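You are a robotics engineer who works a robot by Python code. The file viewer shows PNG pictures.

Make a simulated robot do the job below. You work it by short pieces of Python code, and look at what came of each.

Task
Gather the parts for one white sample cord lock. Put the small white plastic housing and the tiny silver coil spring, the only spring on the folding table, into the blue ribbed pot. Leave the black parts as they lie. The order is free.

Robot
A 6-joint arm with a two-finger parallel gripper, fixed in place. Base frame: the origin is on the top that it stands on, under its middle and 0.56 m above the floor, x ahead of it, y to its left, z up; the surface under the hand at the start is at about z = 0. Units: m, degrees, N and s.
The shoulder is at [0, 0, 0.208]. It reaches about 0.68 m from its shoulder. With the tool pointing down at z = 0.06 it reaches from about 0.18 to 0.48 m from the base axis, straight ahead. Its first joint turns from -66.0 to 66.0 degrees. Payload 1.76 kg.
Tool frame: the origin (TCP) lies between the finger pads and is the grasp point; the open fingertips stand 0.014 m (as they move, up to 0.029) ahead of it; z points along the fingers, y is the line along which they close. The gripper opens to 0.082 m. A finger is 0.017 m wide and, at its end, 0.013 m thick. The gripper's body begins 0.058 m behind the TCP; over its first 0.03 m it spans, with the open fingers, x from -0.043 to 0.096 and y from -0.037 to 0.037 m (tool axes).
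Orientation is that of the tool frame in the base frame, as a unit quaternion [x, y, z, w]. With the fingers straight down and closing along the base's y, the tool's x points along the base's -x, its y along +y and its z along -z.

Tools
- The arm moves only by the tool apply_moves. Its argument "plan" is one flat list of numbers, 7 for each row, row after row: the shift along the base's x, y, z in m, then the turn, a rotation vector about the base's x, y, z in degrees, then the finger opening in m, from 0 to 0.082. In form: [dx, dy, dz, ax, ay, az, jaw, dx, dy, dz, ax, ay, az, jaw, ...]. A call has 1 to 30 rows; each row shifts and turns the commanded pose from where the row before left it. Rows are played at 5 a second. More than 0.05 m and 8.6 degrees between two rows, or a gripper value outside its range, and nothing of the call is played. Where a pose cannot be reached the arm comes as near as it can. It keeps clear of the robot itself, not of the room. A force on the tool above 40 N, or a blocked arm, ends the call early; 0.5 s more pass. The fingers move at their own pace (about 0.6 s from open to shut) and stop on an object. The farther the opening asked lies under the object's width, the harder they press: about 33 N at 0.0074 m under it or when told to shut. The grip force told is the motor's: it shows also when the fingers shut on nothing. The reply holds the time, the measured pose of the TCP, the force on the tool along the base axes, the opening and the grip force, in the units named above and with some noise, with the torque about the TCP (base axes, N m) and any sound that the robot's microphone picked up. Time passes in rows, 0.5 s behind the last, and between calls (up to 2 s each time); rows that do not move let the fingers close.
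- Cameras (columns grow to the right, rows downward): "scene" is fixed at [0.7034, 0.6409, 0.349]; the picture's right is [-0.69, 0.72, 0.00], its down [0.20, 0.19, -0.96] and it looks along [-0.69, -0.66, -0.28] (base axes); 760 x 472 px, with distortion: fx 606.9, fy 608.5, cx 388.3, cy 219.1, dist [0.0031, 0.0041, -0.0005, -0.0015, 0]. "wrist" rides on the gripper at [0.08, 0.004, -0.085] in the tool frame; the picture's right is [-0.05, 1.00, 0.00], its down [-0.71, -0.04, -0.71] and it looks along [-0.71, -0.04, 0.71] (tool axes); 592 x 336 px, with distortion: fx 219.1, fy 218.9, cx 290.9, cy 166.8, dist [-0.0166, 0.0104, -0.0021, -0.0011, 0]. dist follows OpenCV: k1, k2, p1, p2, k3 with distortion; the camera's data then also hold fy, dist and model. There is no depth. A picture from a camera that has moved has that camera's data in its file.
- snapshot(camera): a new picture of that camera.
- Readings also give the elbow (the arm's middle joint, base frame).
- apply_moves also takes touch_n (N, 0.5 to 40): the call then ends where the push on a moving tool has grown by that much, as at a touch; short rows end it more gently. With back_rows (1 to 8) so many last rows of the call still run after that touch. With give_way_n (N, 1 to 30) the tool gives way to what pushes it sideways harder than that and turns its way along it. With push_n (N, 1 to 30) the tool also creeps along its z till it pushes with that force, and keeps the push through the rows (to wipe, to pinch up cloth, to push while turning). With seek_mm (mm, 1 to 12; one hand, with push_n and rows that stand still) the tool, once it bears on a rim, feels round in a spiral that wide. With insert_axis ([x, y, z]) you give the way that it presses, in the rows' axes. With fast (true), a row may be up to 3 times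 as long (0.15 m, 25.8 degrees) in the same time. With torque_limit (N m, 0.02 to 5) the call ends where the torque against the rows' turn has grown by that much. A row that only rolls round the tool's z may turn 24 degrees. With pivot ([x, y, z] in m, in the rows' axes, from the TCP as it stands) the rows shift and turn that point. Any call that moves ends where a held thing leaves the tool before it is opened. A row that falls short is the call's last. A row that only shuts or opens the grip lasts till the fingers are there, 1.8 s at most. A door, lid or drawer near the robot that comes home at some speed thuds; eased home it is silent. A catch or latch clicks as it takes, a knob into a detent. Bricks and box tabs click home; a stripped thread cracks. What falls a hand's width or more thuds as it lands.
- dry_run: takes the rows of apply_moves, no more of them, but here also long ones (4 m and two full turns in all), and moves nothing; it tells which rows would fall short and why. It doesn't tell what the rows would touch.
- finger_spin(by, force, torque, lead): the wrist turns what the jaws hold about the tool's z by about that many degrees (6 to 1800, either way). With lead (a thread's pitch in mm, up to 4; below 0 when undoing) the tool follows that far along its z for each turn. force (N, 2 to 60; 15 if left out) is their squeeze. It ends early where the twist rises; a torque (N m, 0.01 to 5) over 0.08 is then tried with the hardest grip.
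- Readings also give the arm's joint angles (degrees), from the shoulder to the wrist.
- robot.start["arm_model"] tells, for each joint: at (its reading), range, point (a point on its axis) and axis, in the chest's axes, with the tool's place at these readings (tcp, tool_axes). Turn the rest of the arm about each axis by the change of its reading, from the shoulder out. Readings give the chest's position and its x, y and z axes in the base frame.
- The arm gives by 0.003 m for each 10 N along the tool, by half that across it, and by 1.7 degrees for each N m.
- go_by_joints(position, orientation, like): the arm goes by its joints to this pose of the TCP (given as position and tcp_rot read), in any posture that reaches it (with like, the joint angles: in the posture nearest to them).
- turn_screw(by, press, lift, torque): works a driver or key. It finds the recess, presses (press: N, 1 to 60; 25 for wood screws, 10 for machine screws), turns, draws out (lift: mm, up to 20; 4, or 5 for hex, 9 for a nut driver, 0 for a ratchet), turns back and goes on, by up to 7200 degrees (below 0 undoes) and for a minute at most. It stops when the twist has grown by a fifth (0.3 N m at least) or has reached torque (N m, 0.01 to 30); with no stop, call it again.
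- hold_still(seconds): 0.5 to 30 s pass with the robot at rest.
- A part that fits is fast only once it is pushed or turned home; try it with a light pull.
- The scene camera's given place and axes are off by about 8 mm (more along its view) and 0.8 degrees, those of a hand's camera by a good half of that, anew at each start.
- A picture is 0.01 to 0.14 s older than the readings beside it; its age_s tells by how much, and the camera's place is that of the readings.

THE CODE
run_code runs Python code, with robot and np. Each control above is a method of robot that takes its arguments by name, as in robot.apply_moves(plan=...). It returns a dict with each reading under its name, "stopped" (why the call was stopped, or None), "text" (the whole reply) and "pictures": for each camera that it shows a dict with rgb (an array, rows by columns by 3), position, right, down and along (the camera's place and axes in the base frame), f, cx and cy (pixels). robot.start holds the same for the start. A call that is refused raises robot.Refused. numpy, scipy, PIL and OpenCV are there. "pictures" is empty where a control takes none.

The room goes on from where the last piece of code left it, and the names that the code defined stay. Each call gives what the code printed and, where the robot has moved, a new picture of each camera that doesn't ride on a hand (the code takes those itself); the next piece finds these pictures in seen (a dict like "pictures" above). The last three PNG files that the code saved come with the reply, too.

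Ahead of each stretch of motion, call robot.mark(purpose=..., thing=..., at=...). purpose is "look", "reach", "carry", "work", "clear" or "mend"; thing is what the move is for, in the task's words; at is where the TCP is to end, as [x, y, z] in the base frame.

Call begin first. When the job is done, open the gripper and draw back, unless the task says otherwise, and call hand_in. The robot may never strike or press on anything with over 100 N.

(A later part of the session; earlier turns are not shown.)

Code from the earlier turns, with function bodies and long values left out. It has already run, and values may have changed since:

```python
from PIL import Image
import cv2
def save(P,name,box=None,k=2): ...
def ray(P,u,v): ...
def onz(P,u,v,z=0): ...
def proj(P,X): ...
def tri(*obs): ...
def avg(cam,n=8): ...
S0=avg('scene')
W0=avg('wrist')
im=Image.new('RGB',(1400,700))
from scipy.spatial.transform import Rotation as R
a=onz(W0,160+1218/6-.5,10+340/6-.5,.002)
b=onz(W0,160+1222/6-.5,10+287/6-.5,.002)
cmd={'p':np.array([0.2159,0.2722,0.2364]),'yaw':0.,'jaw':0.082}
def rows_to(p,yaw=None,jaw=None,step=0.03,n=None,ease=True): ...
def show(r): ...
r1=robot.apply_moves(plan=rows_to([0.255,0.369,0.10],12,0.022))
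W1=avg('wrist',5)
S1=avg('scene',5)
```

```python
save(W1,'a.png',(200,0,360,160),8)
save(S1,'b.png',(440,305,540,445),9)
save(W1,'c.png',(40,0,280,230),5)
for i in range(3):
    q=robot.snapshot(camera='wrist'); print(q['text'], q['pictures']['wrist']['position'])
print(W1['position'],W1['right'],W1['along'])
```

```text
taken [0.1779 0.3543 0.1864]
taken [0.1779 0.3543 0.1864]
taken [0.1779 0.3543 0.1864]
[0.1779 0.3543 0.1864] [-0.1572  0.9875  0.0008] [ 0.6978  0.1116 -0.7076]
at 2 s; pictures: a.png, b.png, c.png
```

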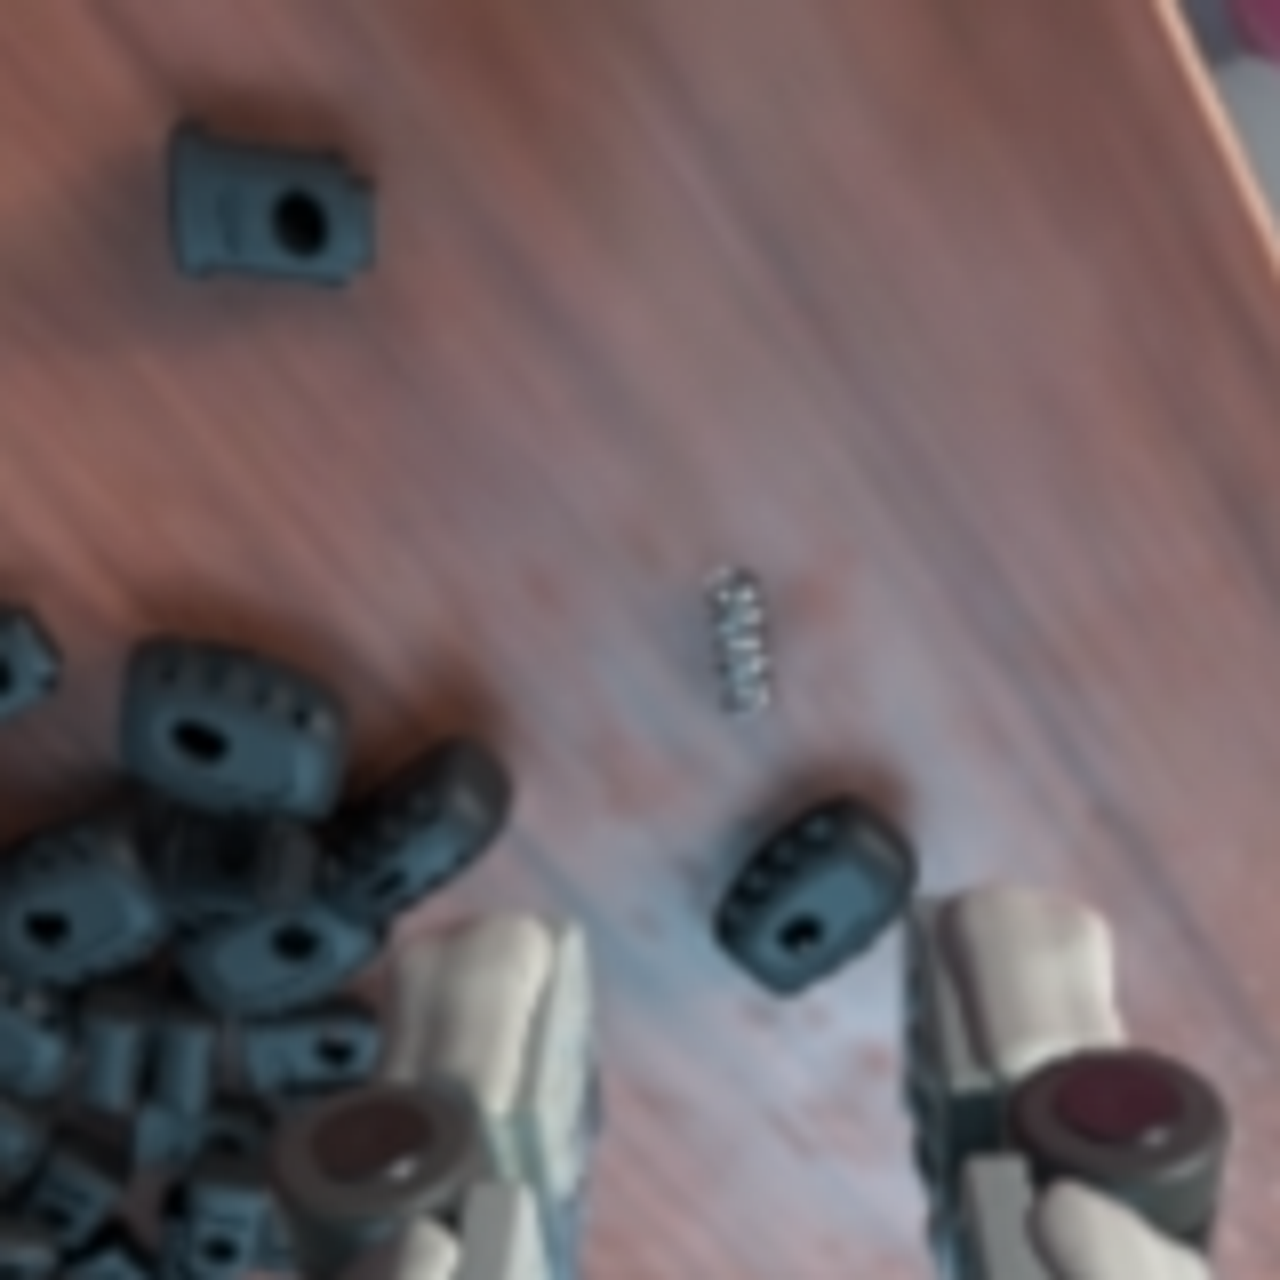

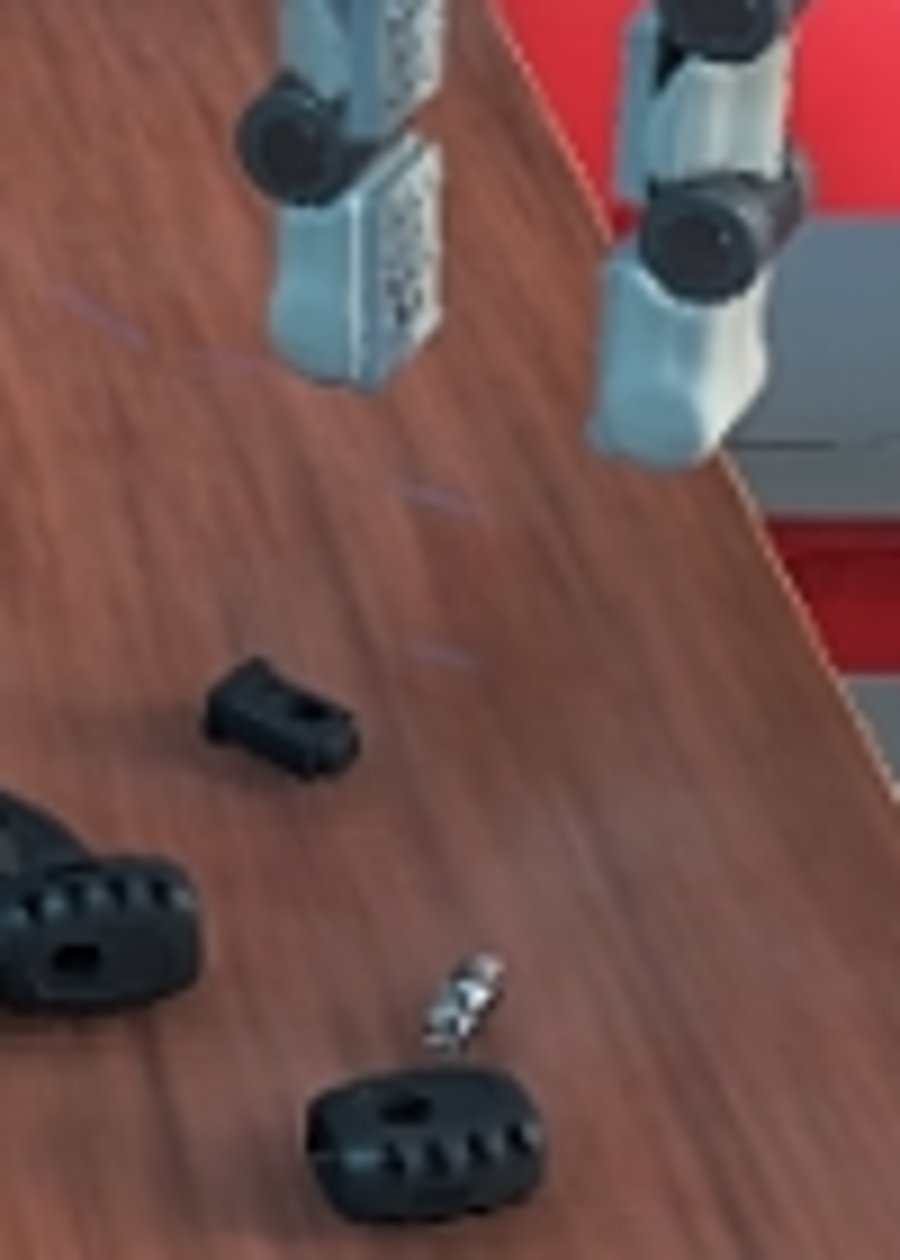

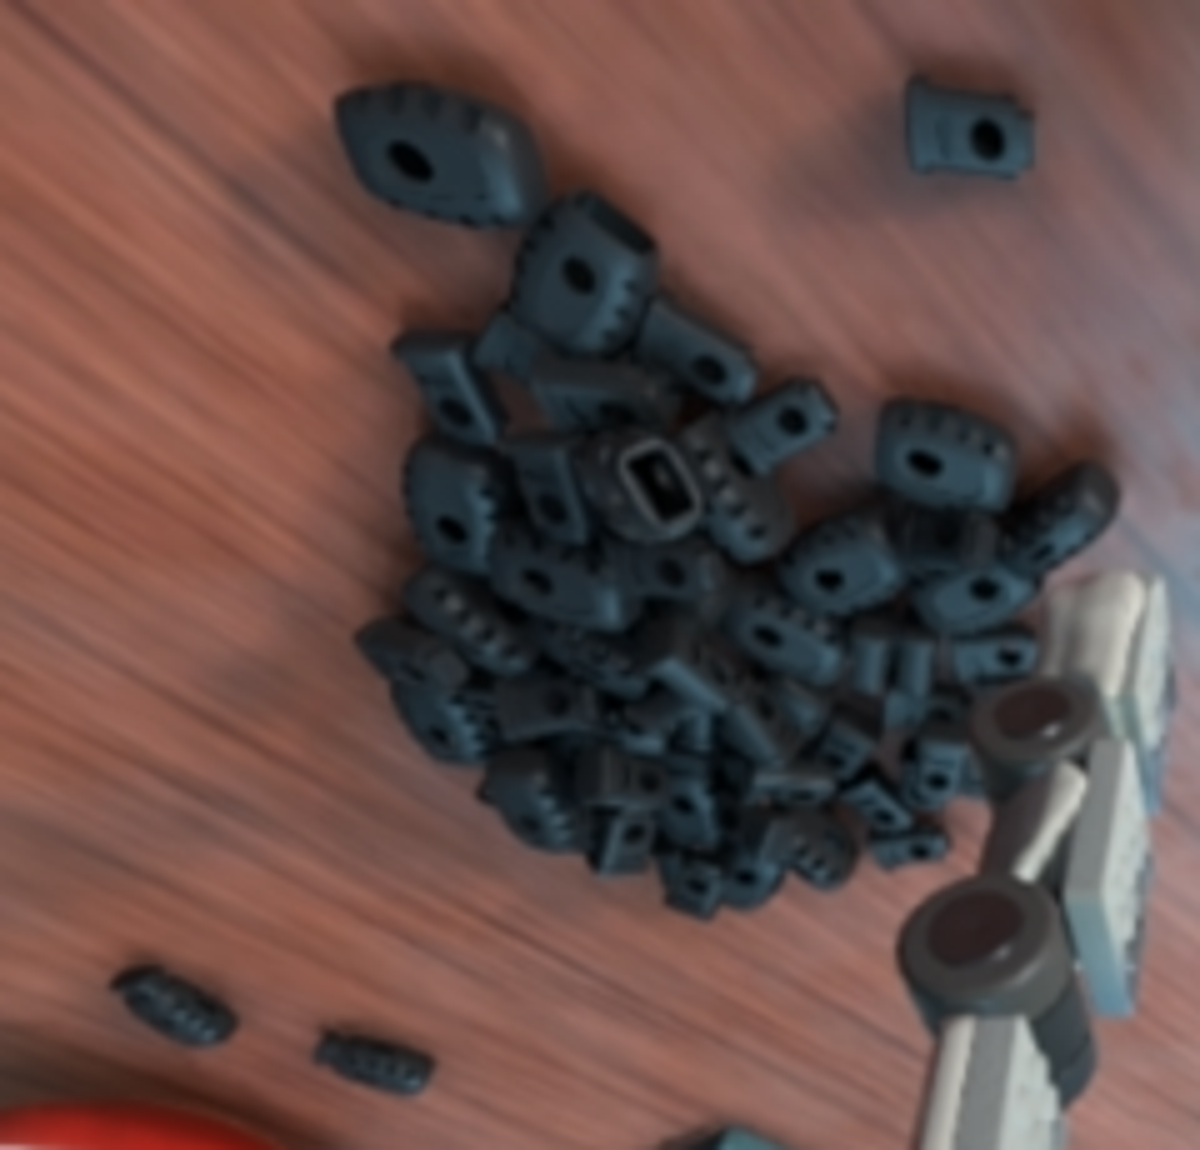

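```python
from scipy.optimize import least_squares
def c(x0,y0,k,x,y): return (x0+x/k-.5,y0+y/k-.5)
def Rt(yaw): return (R.from_euler('z',yaw,degrees=True)*R.from_quat([0,1,0,0])).as_matrix()
# nominal hand-eye rotation from the first picture
Rc_t=Rt(0).T@np.stack([W0['right'],W0['down'],W0['along']],1)
poses=[dict(p=np.array([.2163,.2727,.2367]),yaw=0,W=W0),dict(p=np.array([.2563,.3682,.1005]),yaw=12,W=W1)]
obs={'A':{'S':(484.5,427.7),0:(368.6,83.6),1:c(200,0,8,800,933)},
'B':{'S':c(440,305,9,309,711),0:(333.7,38.3),1:c(200,0,8,300,222)},
'C':{'S':c(250,260,5,802,503),0:(274.2,54.7),1:c(40,0,5,410,160)},
'D':{'S':c(250,260,5,940,678),0:c(160,10,6,987,407),1:c(200,0,8,200,740)},
'E':{'S':c(250,260,5,903,745),0:c(160,10,6,1018,496),1:c(200,0,8,294,942)},
'F':{'S':c(250,260,5,792,695),0:c(160,10,6,908,510),1:c(200,0,8,46,927)},
'G':{0:c(160,10,6,777,322),1:c(40,0,5,578,274)},
'spring':{'S':(491.1,415.9),0:(362.8,61.8),1:c(200,0,8,740,640)},
'white':{'S':(284.6,342.9),0:(188,102.1)},
'k1':{'S':(155.2,399),1:c(40,0,5,176,1007)},
'k2':{'S':(155.2,425.5),1:c(40,0,5,376,1062),0:c(110,110,4,520,278)}}
# (pose, cam, sx(tool), sy, gap, Lkey, pixel)
fo=[(0,'W',1,-1,.0816,0,c(110,110,4,403,97)),(0,'W',1,1,.0816,0,c(110,110,4,1070,62)),(0,'W',-1,-1,.0816,0,c(110,110,4,442,193)),(0,'W',-1,1,.0816,0,c(110,110,4,1043,165)),
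(0,'S',-1,-1,.0816,0,c(380,20,6,175,866)),(0,'S',1,-1,.0816,0,c(380,20,6,235,856)),(0,'S',-1,1,.0816,0,c(380,20,6,572,935)),
(1,'W',1,-1,.0221,1,c(200,0,8,582,922)),(1,'W',1,1,.0221,1,c(200,0,8,908,903)),
(1,'S',-1,-1,.0221,1,c(440,305,9,377,392)),(1,'S',1,-1,.0221,1,c(440,305,9,441,322)),(1,'S',-1,1,.0221,1,c(440,305,9,588,440))]
def mk(P,pos,M):
    Q=dict(P);Q['position']=pos;Q['right'],Q['down'],Q['along']=M.T;return Q
def cams(x):
    Sc=mk(S0,S0['position']+x[:3],R.from_rotvec(x[3:6]).as_matrix()@np.stack([S0['right'],S0['down'],S0['along']],1))
    Ws=[];Ts=[]
    for i,q in enumerate(poses):
        e=x[16+6*i:22+6*i]; p=q['p']+e[:3]; M=R.from_rotvec(e[3:]).as_matrix()@Rt(q['yaw'])
        Ts.append((p,M)); Ws.append(mk(q['W'],p+M@(np.array([.08,.004,-.085])+x[6:9]),M@R.from_rotvec(x[9:12]).as_matrix()@Rc_t))
    return Sc,Ws,Ts
def solve(extra=None):
    names=list(obs); n0=16+6*len(poses)
    def res(x):
        Sc,Ws,Ts=cams(x); r=[]
        X={k:x[n0+3*j:n0+3*j+3] for j,k in enumerate(names)}
        for k in names:
            for v,uv in obs[k].items():
                r+=list((proj(Sc if v=='S' else Ws[v],X[k])[0]-uv)/.5)
        for i,cam,sx,sy,g,L,uv in fo:
            p,M=Ts[i]; Y=p+M@np.array([sx*(.008+x[12]),sy*(g/2+x[13]),[.014+x[14],.0285+x[15]][L]])
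            r+=list((proj(Sc if cam=='S' else Ws[i],Y)[0]-uv)/.8)
        r.append((proj(Sc,[0,0,.04])[0,0]-391)/1.)
        r+=list(x[:3]/.008)+list(x[3:6]/.012)+list(x[6:9]/.004)+list(x[9:12]/.008)+list(x[12:16]/.001)
        for i in range(len(poses)): r+=list(x[16+6*i:19+6*i]/.0008)+list(x[19+6*i:22+6*i]/.002)
        if extra: r+=extra(x,X)
        return np.array(r)
    x0=np.concatenate([np.zeros(n0)]+[onz(S0,*obs[k]['S'],.005) if 'S' in obs[k] else onz(poses[list(obs[k])[0]]['W'],*list(obs[k].values())[0],.005) for k in names])
    o=least_squares(res,x0,x_scale=.001); x=o.x
    sd=np.sqrt(np.diag(np.linalg.inv(o.jac.T@o.jac)))
    print('cost',2*o.cost,len(o.fun)-len(x),'max',np.abs(o.fun).max()); print(x[:16]); print(x[16:n0].reshape(-1,6))
    X={k:x[n0+3*j:n0+3*j+3] for j,k in enumerate(names)}
    for j,k in enumerate(names): print(k,X[k],sd[n0+3*j:n0+3*j+3])
    return x,X
x,X=solve(); Sc,Ws,Ts=cams(x)
zs=X['spring'][2]
a=onz(Ws[1],*c(200,0,8,747,710),zs); b=onz(Ws[1],*c(200,0,8,732,570),zs); print(a,b,np.linalg.norm(a-b),np.degrees(np.arctan2(*(a-b)[[1,0]])))
a=onz(Sc,465+335/14-.5,395+355/14-.5,zs); b=onz(Sc,465+408/14-.5,395+245/14-.5,zs)
print(a,b,np.linalg.norm(a-b),np.degrees(np.arctan2(*(a-b)[[1,0]])))
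print('pot',onz(Sc,230,264,0),onz(Sc,228.5,238.5,.045))
```

```text
cost 21.66803277153697 52 max 2.1369562143688756
[-0.0044 -0.0002 -0.0041 -0.0027  0.0002 -0.0181 -0.0077 -0.0014  0.0085
 -0.004  -0.0025  0.0054  0.0003  0.0005 -0.0004 -0.0002]
[[ 0.0002  0.0001 -0.0002  0.0001 -0.0002  0.0005]
 [-0.0002 -0.0001  0.0002  0.      0.0001 -0.0004]]
A [0.2884 0.3798 0.0079] [0.0011 0.001  0.0014]
B [0.2282 0.3258 0.0043] [0.001  0.0009 0.0015]
C [0.2417 0.2493 0.008 ] [0.001  0.0011 0.0015]
D [0.2754 0.3152 0.0079] [0.001  0.0009 0.0014]
E [0.2981 0.3241 0.0077] [0.0011 0.001  0.0014]
F [0.3    0.2972 0.008 ] [0.001  0.001  0.0014]
G [0.2533 0.2676 0.0083] [0.0012 0.0012 0.0021]
spring [0.2599 0.3685 0.0009] [0.001  0.0009 0.0014]
white [0.3043 0.1074 0.0028] [0.0013 0.0019 0.0019]
k1 [0.4653 0.106  0.0028] [0.0017 0.0023 0.0021]
k2 [0.4862 0.1472 0.0023] [0.0018 0.0021 0.002 ]
[0.2671 0.3704 0.0009] [0.253  0.3667 0.0009] 0.014550299297456848 14.817382464921128
[0.2669 0.3702 0.0009] [0.2527 0.3667 0.0009] 0.01457867107502164 13.68665285292238
pot [ 0.1928 -0.1785  0.    ] [ 0.1948 -0.1736  0.045 ]
at 2 s; pictures: none, as the robot has not moved
```

```python
cmd['p']=Ts[1][0].copy()
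robot.mark(purpose='reach',thing='silver coil spring',at=[0.2596,0.3684,0.028])
r2=robot.apply_moves(plan=rows_to([0.2596,0.3684,0.037],14.3,0.017,n=4)); show(r2)
W2=avg('wrist',5);S2=avg('scene',5)
print(W2['position']-Rt(14.3)@np.array([.08,.004,-.085]))
save(W2,'a.png',(235,70,355,190),9); save(S2,'b.png',(440,345,540,455),9)
```

```text
{'stopped': None, 'time': 3.0, 'position': [0.2601, 0.371, 0.0362], 'tcp_rot': [-0.125, 0.992, 0.0, 0.001], 'wrist_force': [0.2, 0.3, -0.1], 'grip_width': 0.0167, 'grip_force': 0.1}
[0.262  0.3691 0.034 ]
at 3 s; pictures: scene, a.png, b.png
```

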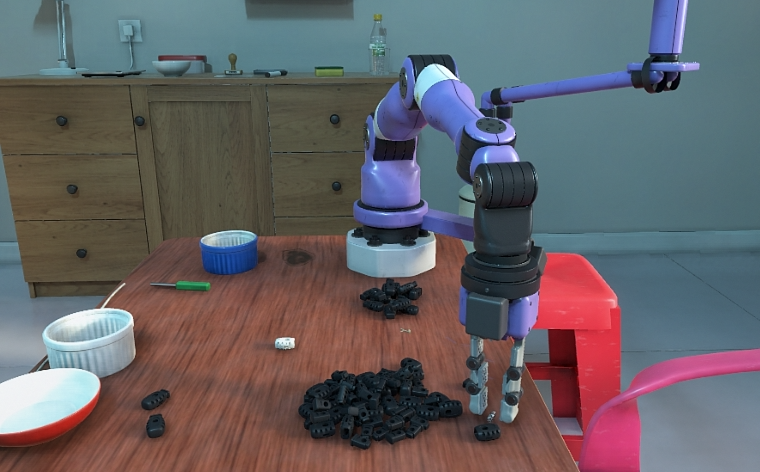

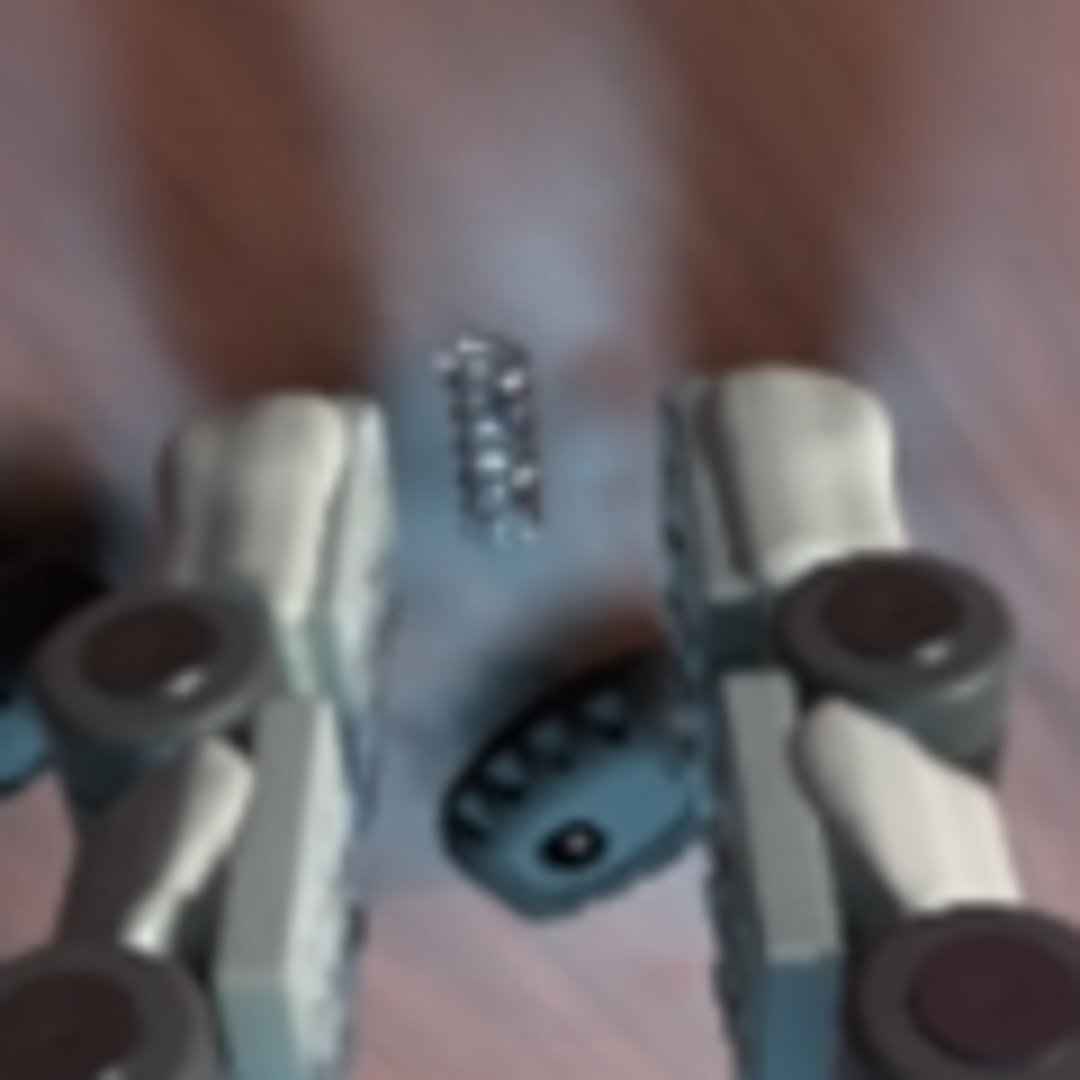

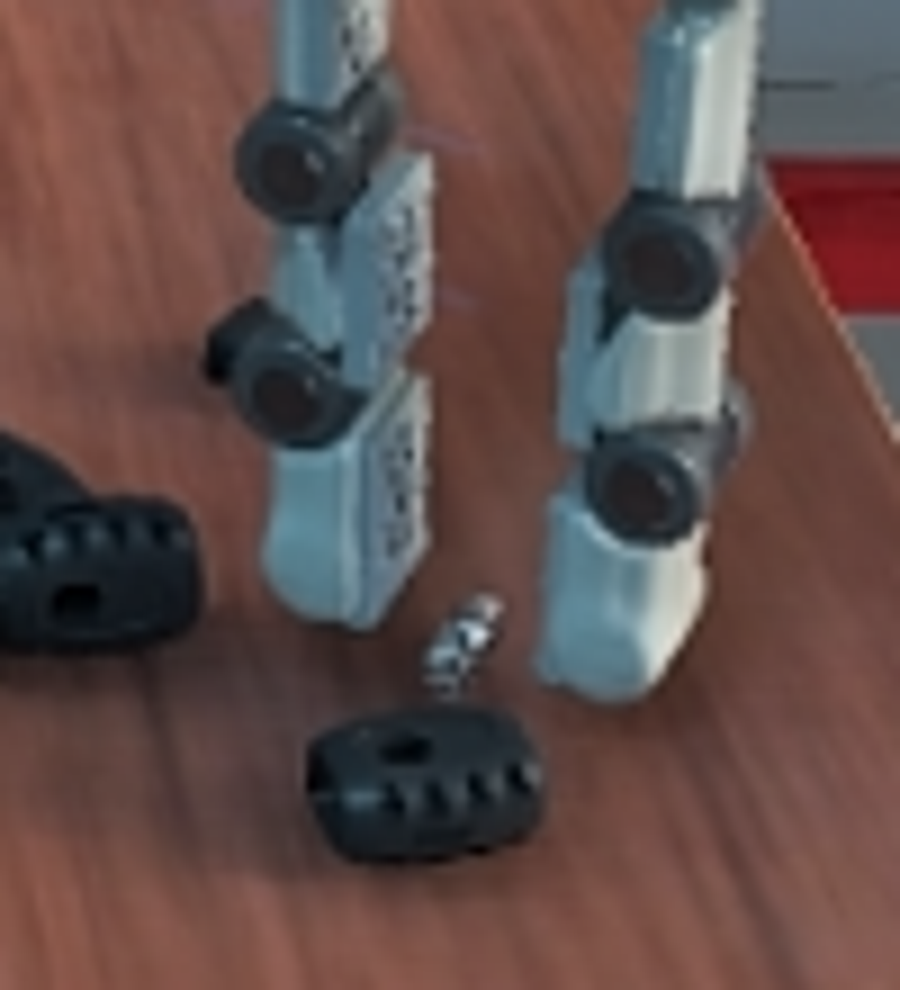

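```python
poses.append(dict(p=np.array([.2606,.3695,.0358]),yaw=14.3,W=W2))
obs['A'][2]=c(235,70,9,572,845); obs['spring'][2]=c(235,70,9,494,441)
fo+=[(2,'W',1,-1,.0167,1,c(235,70,9,381,402)),(2,'W',1,1,.0167,1,c(235,70,9,664,385)),
(2,'S',-1,-1,.0167,1,c(440,345,9,370,632)),(2,'S',1,-1,.0167,1,c(440,345,9,429,547)),(2,'S',-1,1,.0167,1,c(440,345,9,534,677))]
x,X=solve(); Sc,Ws,Ts=cams(x)
print(Ts[2][0], X['spring']-Ts[2][0], Ts[2][1].T@(X['spring']-Ts[2][0]))
zs=X['spring'][2]
a=onz(Ws[2],*c(235,70,9,503,535),zs); b=onz(Ws[2],*c(235,70,9,484,350),zs); print(a,b,np.linalg.norm(a-b),np.degrees(np.arctan2(*(a-b)[[1,0]])))
print(np.linalg.norm(onz(Ws[2],*c(235,70,9,452,441),zs)-onz(Ws[2],*c(235,70,9,538,436),zs)))
```

```text
cost 25.403496752313238 66 max 2.1949532701574155
[-0.0065 -0.0015 -0.0055 -0.0044  0.0005 -0.018  -0.008  -0.0013  0.0088
 -0.0026 -0.002   0.0057  0.0003  0.0004 -0.0004 -0.0002]
[[ 0.0002  0.0001 -0.0002 -0.0001 -0.0003  0.0005]
 [-0.0004 -0.0007  0.0006 -0.0001  0.0002 -0.0004]
 [ 0.0002  0.0006 -0.0003  0.0001 -0.      0.    ]]
A [0.2879 0.3789 0.0086] [0.0008 0.0007 0.0011]
B [0.2281 0.3252 0.0051] [0.0007 0.0007 0.0012]
C [0.2414 0.249  0.009 ] [0.0008 0.0009 0.0012]
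D [0.275  0.3147 0.0087] [0.0007 0.0007 0.0011]
E [0.2977 0.3235 0.0085] [0.0008 0.0007 0.0011]
F [0.2995 0.2967 0.0088] [0.0008 0.0008 0.0011]
G [0.253  0.2673 0.0092] [0.001  0.001  0.0019]
spring [0.2597 0.3677 0.0017] [0.0007 0.0006 0.0011]
white [0.3038 0.1077 0.0039] [0.0011 0.0016 0.0016]
k1 [0.4641 0.1063 0.0038] [0.0014 0.002  0.0017]
k2 [0.4849 0.1472 0.0033] [0.0014 0.0018 0.0017]
[0.2608 0.3701 0.0355] [-0.0011 -0.0024 -0.0338] [ 0.0017 -0.002   0.0338]
[0.2668 0.3697 0.0017] [0.2533 0.3659 0.0017] 0.013977542323629147 15.68809791760892
0.005573687336634089
at 3 s; pictures: none, as the robot has not moved
```

```python
j=0.017
plan=[-0.0008,-0.002,-0.004,0,0,0.5,j]+[0,0,-0.0015,0,0,0,j]+[0,0,-0.0007,0,0,0,j]*7
r3=robot.apply_moves(plan=plan,touch_n=2.5); print(r3['text'])
cmd['yaw']=14.8
W3=avg('wrist',5);S3=avg('scene',5)
print(W3['position']-Rt(14.8)@np.array([.08,.004,-.085]))
save(W3,'a.png',(235,70,355,190),9); save(S3,'b.png',(440,345,540,455),9)
```

```text
time: 5.4
position: [0.2574, 0.3665, 0.0288]
tcp_rot: [-0.13, 0.992, 0.0, 0.001]
wrist_force: [-0.1, 0.1, 0.4]
torque: [-0.02, 0.03, -0.02]
grip_width: 0.0167
grip_force: 0.1
joint angles: [-54.9, 59.5, 0.0, 54.9, 0.0, 65.6, 40.0]
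elbow: [0.1213, 0.1695, 0.3013]
joints allow a turn about the tool's z of: [130.0, -210.0]
chest position: [-0.0013, 0.0001, 0.2078]
chest axes: [[1.0, 0.0, 0.0], [0.0, 1.0, 0.0], [0.0, 0.0, 1.0]]
stopped in row 9: the force on the tool changed by as much as was asked; the commanded pose now lies on the row's line, as far along as the tool got
[0.2586 0.3666 0.0289]
at 5 s; pictures: scene, a.png, b.png
```

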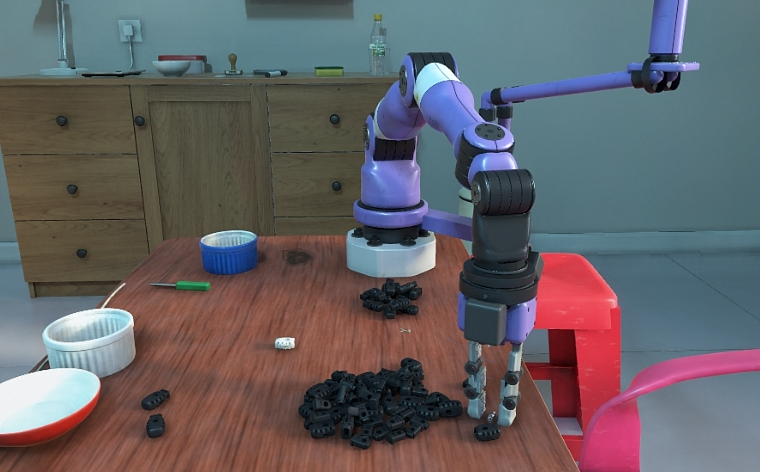

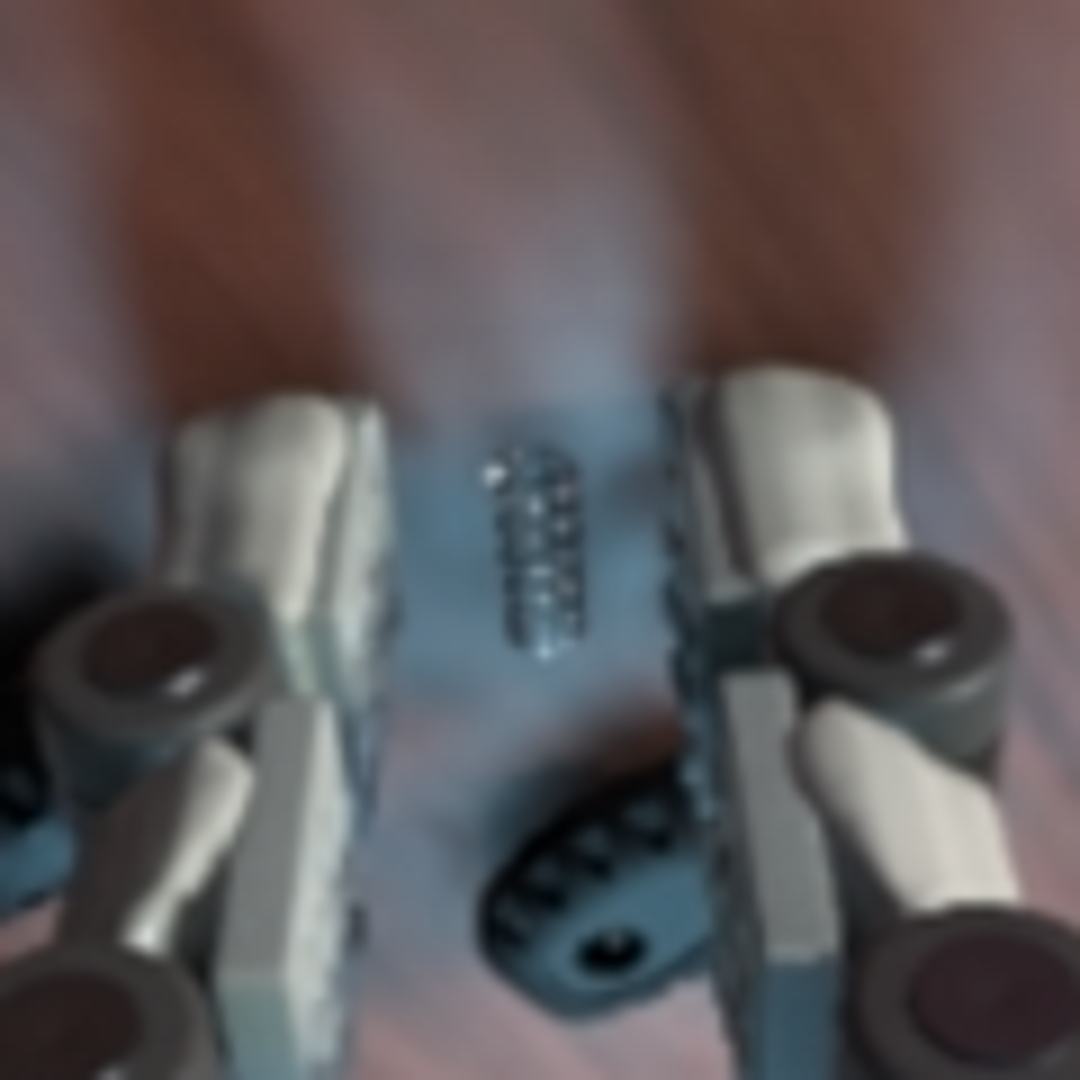

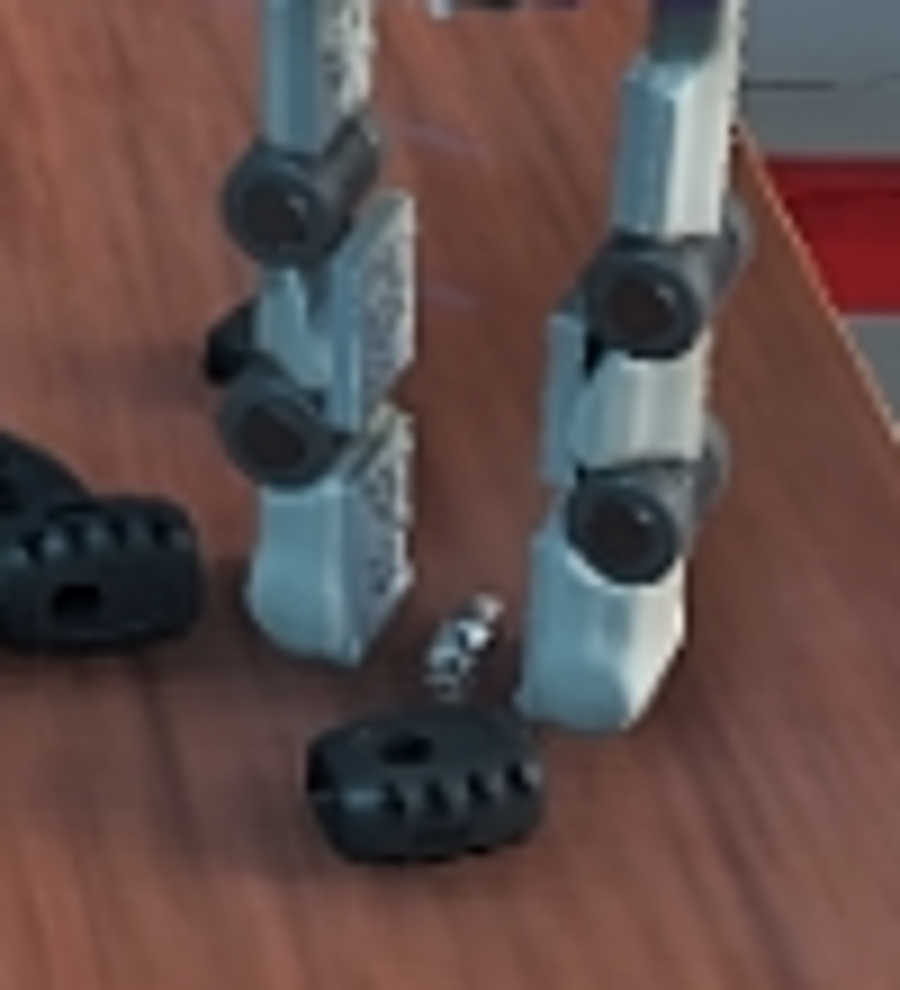

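```python
j=0.001
r4=robot.apply_moves(plan=[0,0,0,0,0,0,j]); print(r4['text'])
cmd['jaw']=j
W4=avg('wrist',5);S4=avg('scene',5)
print(W4['position']-Rt(14.8)@np.array([.08,.004,-.085]))
save(W4,'a.png',(235,70,355,190),9); save(S4,'b.png',(440,345,540,455),9)
```

```text
time: 6.1
position: [0.2574, 0.3665, 0.0289]
tcp_rot: [-0.13, 0.992, 0.0, 0.001]
wrist_force: [0.3, 0.0, 0.9]
mean force: [-0.03, -0.04, 0.19]
torque: [0.0, 0.0, 0.01]
grip_width: 0.0051
grip_force: 31.4
joint angles: [-54.9, 59.5, 0.0, 54.9, 0.0, 65.6, 40.0]
elbow: [0.1213, 0.1695, 0.3013]
joints allow a turn about the tool's z of: [130.0, -210.0]
chest position: [-0.0013, 0.0001, 0.2078]
chest axes: [[1.0, 0.0, 0.0], [0.0, 1.0, 0.0], [0.0, 0.0, 1.0]]
[0.2586 0.3666 0.029 ]
at 6 s; pictures: scene, a.png, b.png
```

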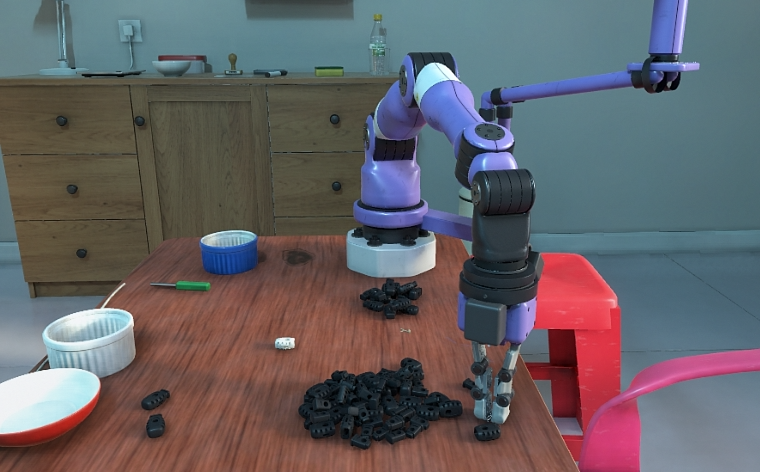

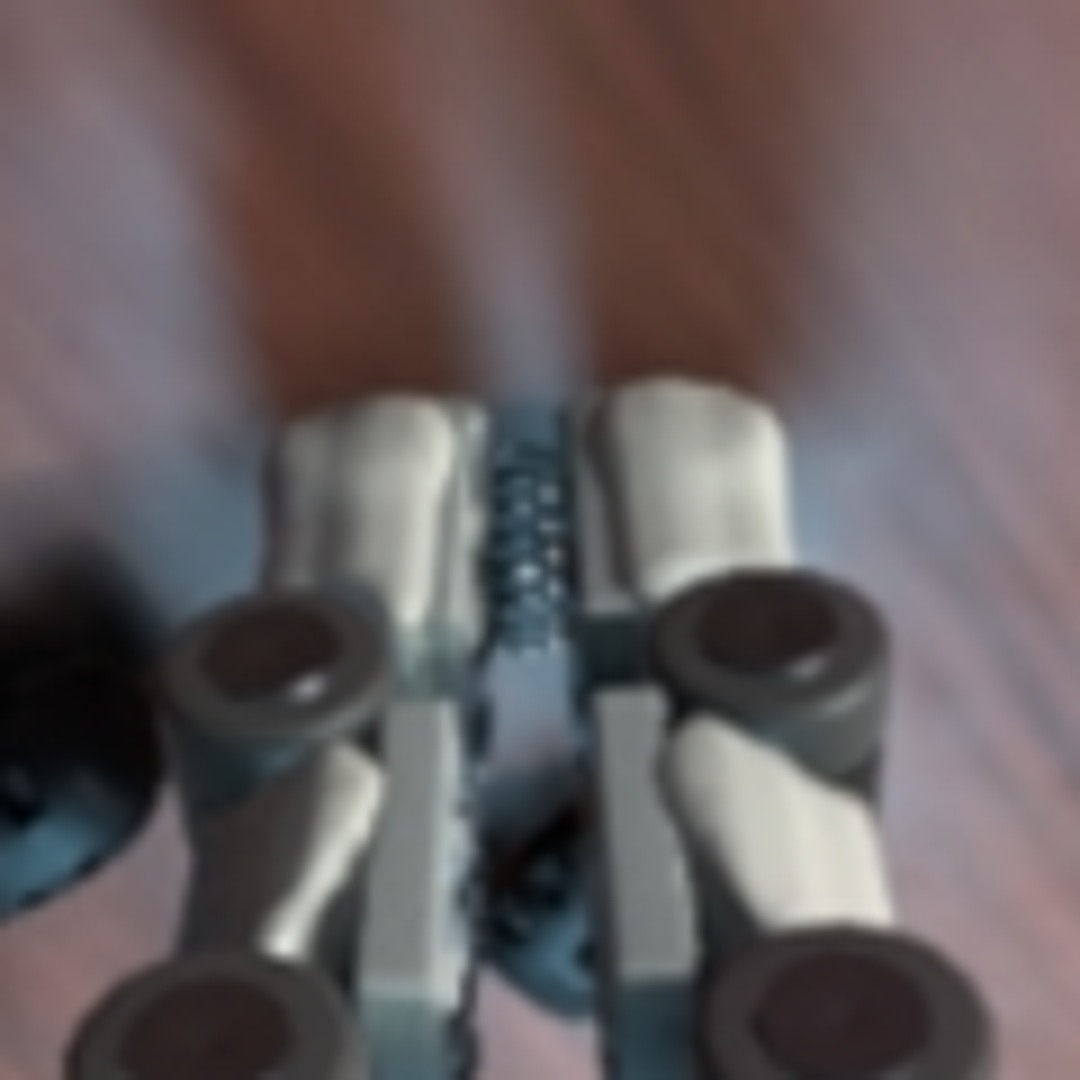

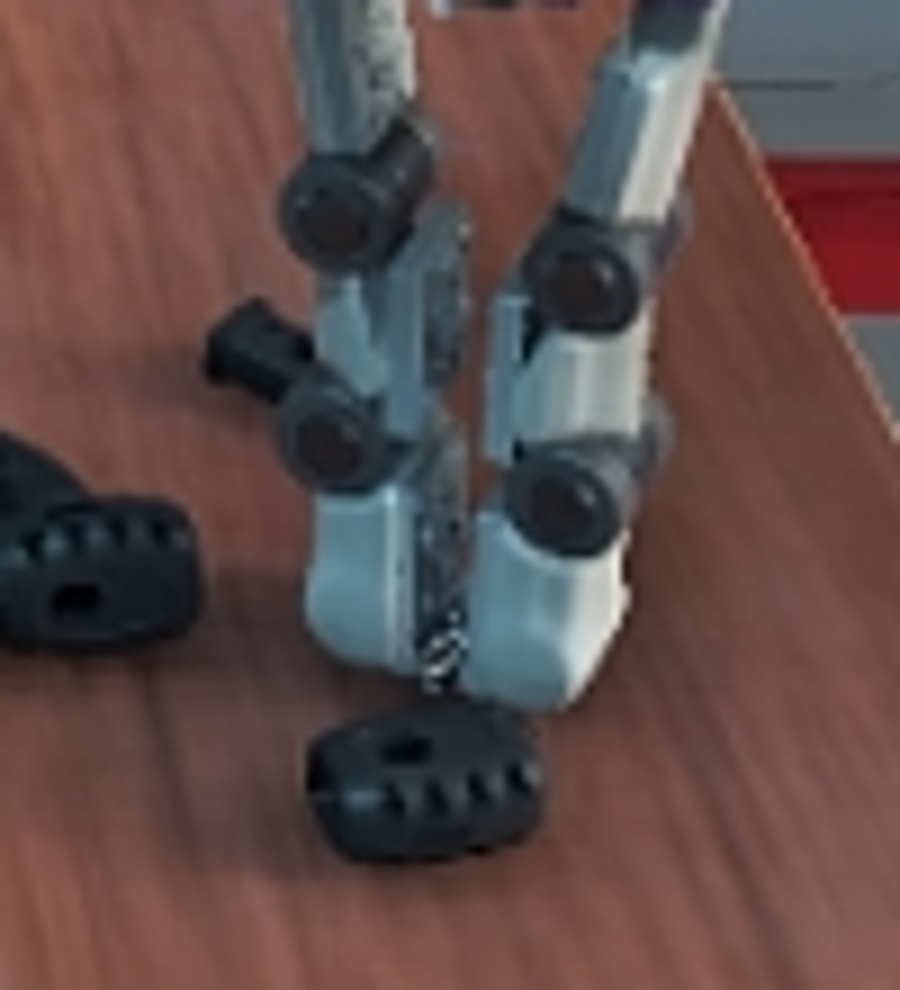

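```python
rim=[c(180,215,7,*p) for p in [(138,190),(165,152),(250,120),(390,103),(480,111),(545,148)]]
rin=[c(180,215,7,*p) for p in [(200,217),(300,224),(400,215),(480,196)]]
bot=[c(180,215,7,*p) for p in [(185,392),(240,411),(320,417),(410,408),(480,389),(530,360)]]
def f(q):
    cx,cy,r,rb,h=q
    return [np.linalg.norm(onz(Sc,*p,h)[:2]-[cx,cy])-r for p in rim]+[np.linalg.norm(onz(Sc,*p,h)[:2]-[cx,cy])-r+.003 for p in rin]+[np.linalg.norm(onz(Sc,*p,0.001)[:2]-[cx,cy])-rb for p in bot]+[(r-rb-.005)]
o=least_squares(f,[.195,-.175,.045,.04,.045]); print(o.x,o.fun); pot=o.x
# top-down rectification
def ortho(P,cen,z,half=.03,n=600):
    g=np.linspace(half,-half,n); XX,YY=np.meshgrid(cen[0]+g,cen[1]+g,indexing='ij')
    uv=proj(P,np.stack([XX.ravel(),YY.ravel(),np.full(n*n,z)],1)).astype(np.float32).reshape(n,n,2)
    return cv2.remap(P['rgb'],uv[...,0],uv[...,1],cv2.INTER_CUBIC)
save(np.hstack([ortho(Ws[0],X['white'],.006),ortho(Sc,X['white'],.006)]),'a.png',k=1)
for yw in (-25,-40):
    print(robot.dry_run(plan=[0,0,.09,0,0,0,.001, .03,-.3,.01,0,0,(yw-14.8)/2,.001, pot[0]-.289,pot[1]-.067,-.01,0,0,(yw-14.8)/2,.001,0,0,-.08,0,0,0,.001])['text'])
```

```text
[ 0.193  -0.1743  0.0457  0.041   0.0466] [-0.0004 -0.0013 -0.0002  0.0013  0.0002 -0.001   0.001  -0.     -0.0002
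  0.0004  0.0005 -0.      0.     -0.0001 -0.0001 -0.0001 -0.0002]
every row is in reach
every row is in reach
at 6 s; pictures: scene, a.png
```

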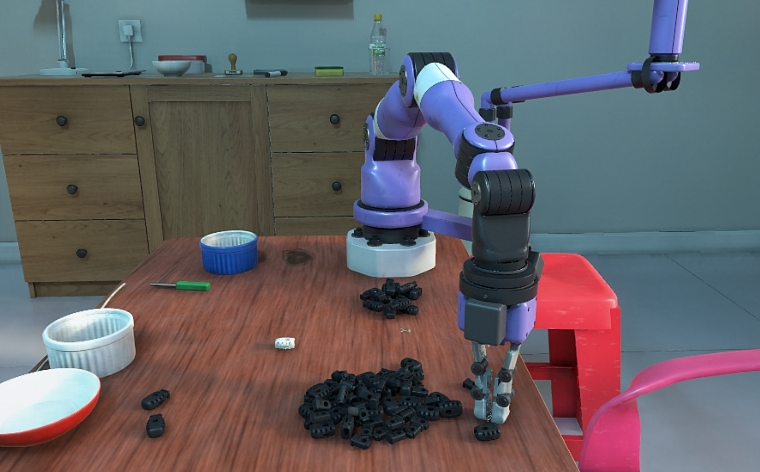

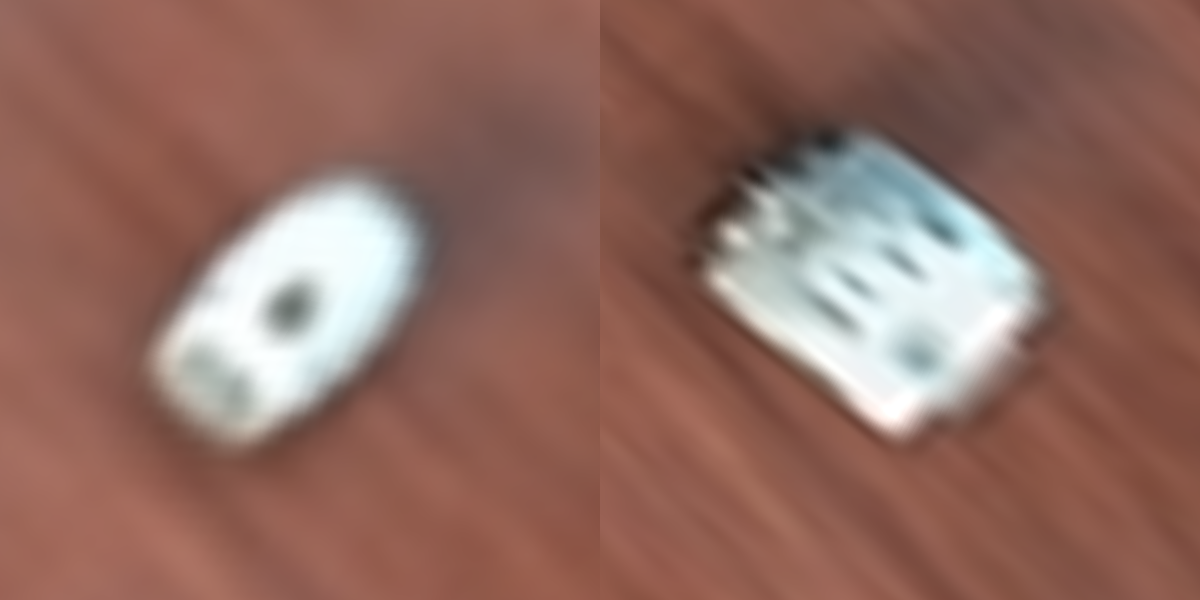

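```python
from scipy.interpolate import BSpline
def rows_path(ctrl,yaw=None,jaw=None,vmax=0.042,acc=0.012,jaw_from=0):
    C=np.vstack([cmd['p']]+[np.array(q,float) for q in ctrl]); k=2; m=len(C)
    kn=np.r_[[0]*k,np.linspace(0,1,m-k+1),[1]*k]; Pp=BSpline(kn,C,k)(np.linspace(0,1,2000))
    s=np.r_[0,np.cumsum(np.linalg.norm(np.diff(Pp,axis=0),axis=1))]; L=s[-1]
    for n in range(2,31):
        v=np.minimum(vmax,acc*np.minimum(np.arange(n)+.6,np.arange(n)[::-1]+.6))
        if v.sum()>=L: break
    ss=np.r_[0,np.cumsum(v)]/v.sum()*L
    Q=np.stack([np.interp(ss,s,Pp[:,i]) for i in range(3)],1)
    yaw=cmd['yaw'] if yaw is None else yaw; jaw=cmd['jaw'] if jaw is None else jaw
    u=np.clip((ss-.03)/(L-.04),0,1); Y=cmd['yaw']+(yaw-cmd['yaw'])*u
    plan=[]
    for i in range(n): plan+=[*(Q[i+1]-Q[i]),0,0,Y[i+1]-Y[i],jaw if ss[i]>=jaw_from else cmd['jaw']]
    cmd.update(p=C[-1].copy(),yaw=yaw,jaw=jaw)
    return [float(a) for a in plan],Q
cmd['p']=np.array([0.2588,0.367,0.0289])
plan,Q=rows_path([[0.2588,0.367,0.125],[0.265,0.25,0.13],[0.255,0.03,0.13],[0.2,-0.16,0.13],[0.193,-0.174,0.105]],yaw=-42)
print(Q)
robot.mark(purpose='carry',thing='silver coil spring',at=[0.193,-0.174,0.038])
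r5=robot.apply_moves(plan=plan); print(r5['text'])
W5=avg('wrist',5);S5=avg('scene',5)
print(W5['position']-Rt(-42)@np.array([.08,.004,-.085]))
save(W5,'a.png',k=2.5); save(S5,'b.png',(180,160,290,290),8)
```

```text
[[ 0.2588  0.367   0.0289]
 [ 0.2588  0.3669  0.0357]
 [ 0.2589  0.3659  0.0538]
 [ 0.2591  0.3604  0.0828]
 [ 0.2602  0.3401  0.1162]
 [ 0.2622  0.303   0.1277]
 [ 0.2631  0.2633  0.1289]
 [ 0.2628  0.2236  0.1296]
 [ 0.2617  0.1839  0.1299]
 [ 0.2602  0.1442  0.13  ]
 [ 0.2578  0.1045  0.13  ]
 [ 0.2538  0.065   0.13  ]
 [ 0.2481  0.0257  0.13  ]
 [ 0.2406 -0.0133  0.13  ]
 [ 0.2312 -0.0519  0.13  ]
 [ 0.2202 -0.0901  0.1295]
 [ 0.2088 -0.1279  0.126 ]
 [ 0.2001 -0.1552  0.1191]
 [ 0.1948 -0.17    0.1102]
 [ 0.193  -0.174   0.105 ]]
time: 10.4
position: [0.1915, -0.1715, 0.1051]
tcp_rot: [0.358, 0.934, 0.0, 0.002]
wrist_force: [0.7, -0.1, -1.0]
torque: [0.02, 0.03, 0.0]
grip_width: 0.0051
grip_force: 31.4
joint angles: [42.3, 5.2, 0.0, 123.2, -0.2, 51.4, -0.2]
elbow: [0.0322, -0.0313, 0.436]
joints allow a turn about the tool's z of: [170.0, -170.0]
chest position: [-0.0013, 0.0001, 0.2078]
chest axes: [[1.0, 0.0, 0.0], [0.0, 1.0, 0.0], [0.0, 0.0, 1.0]]
[ 0.1915 -0.1741  0.105 ]
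at 10 s; pictures: scene, a.png, b.png
```

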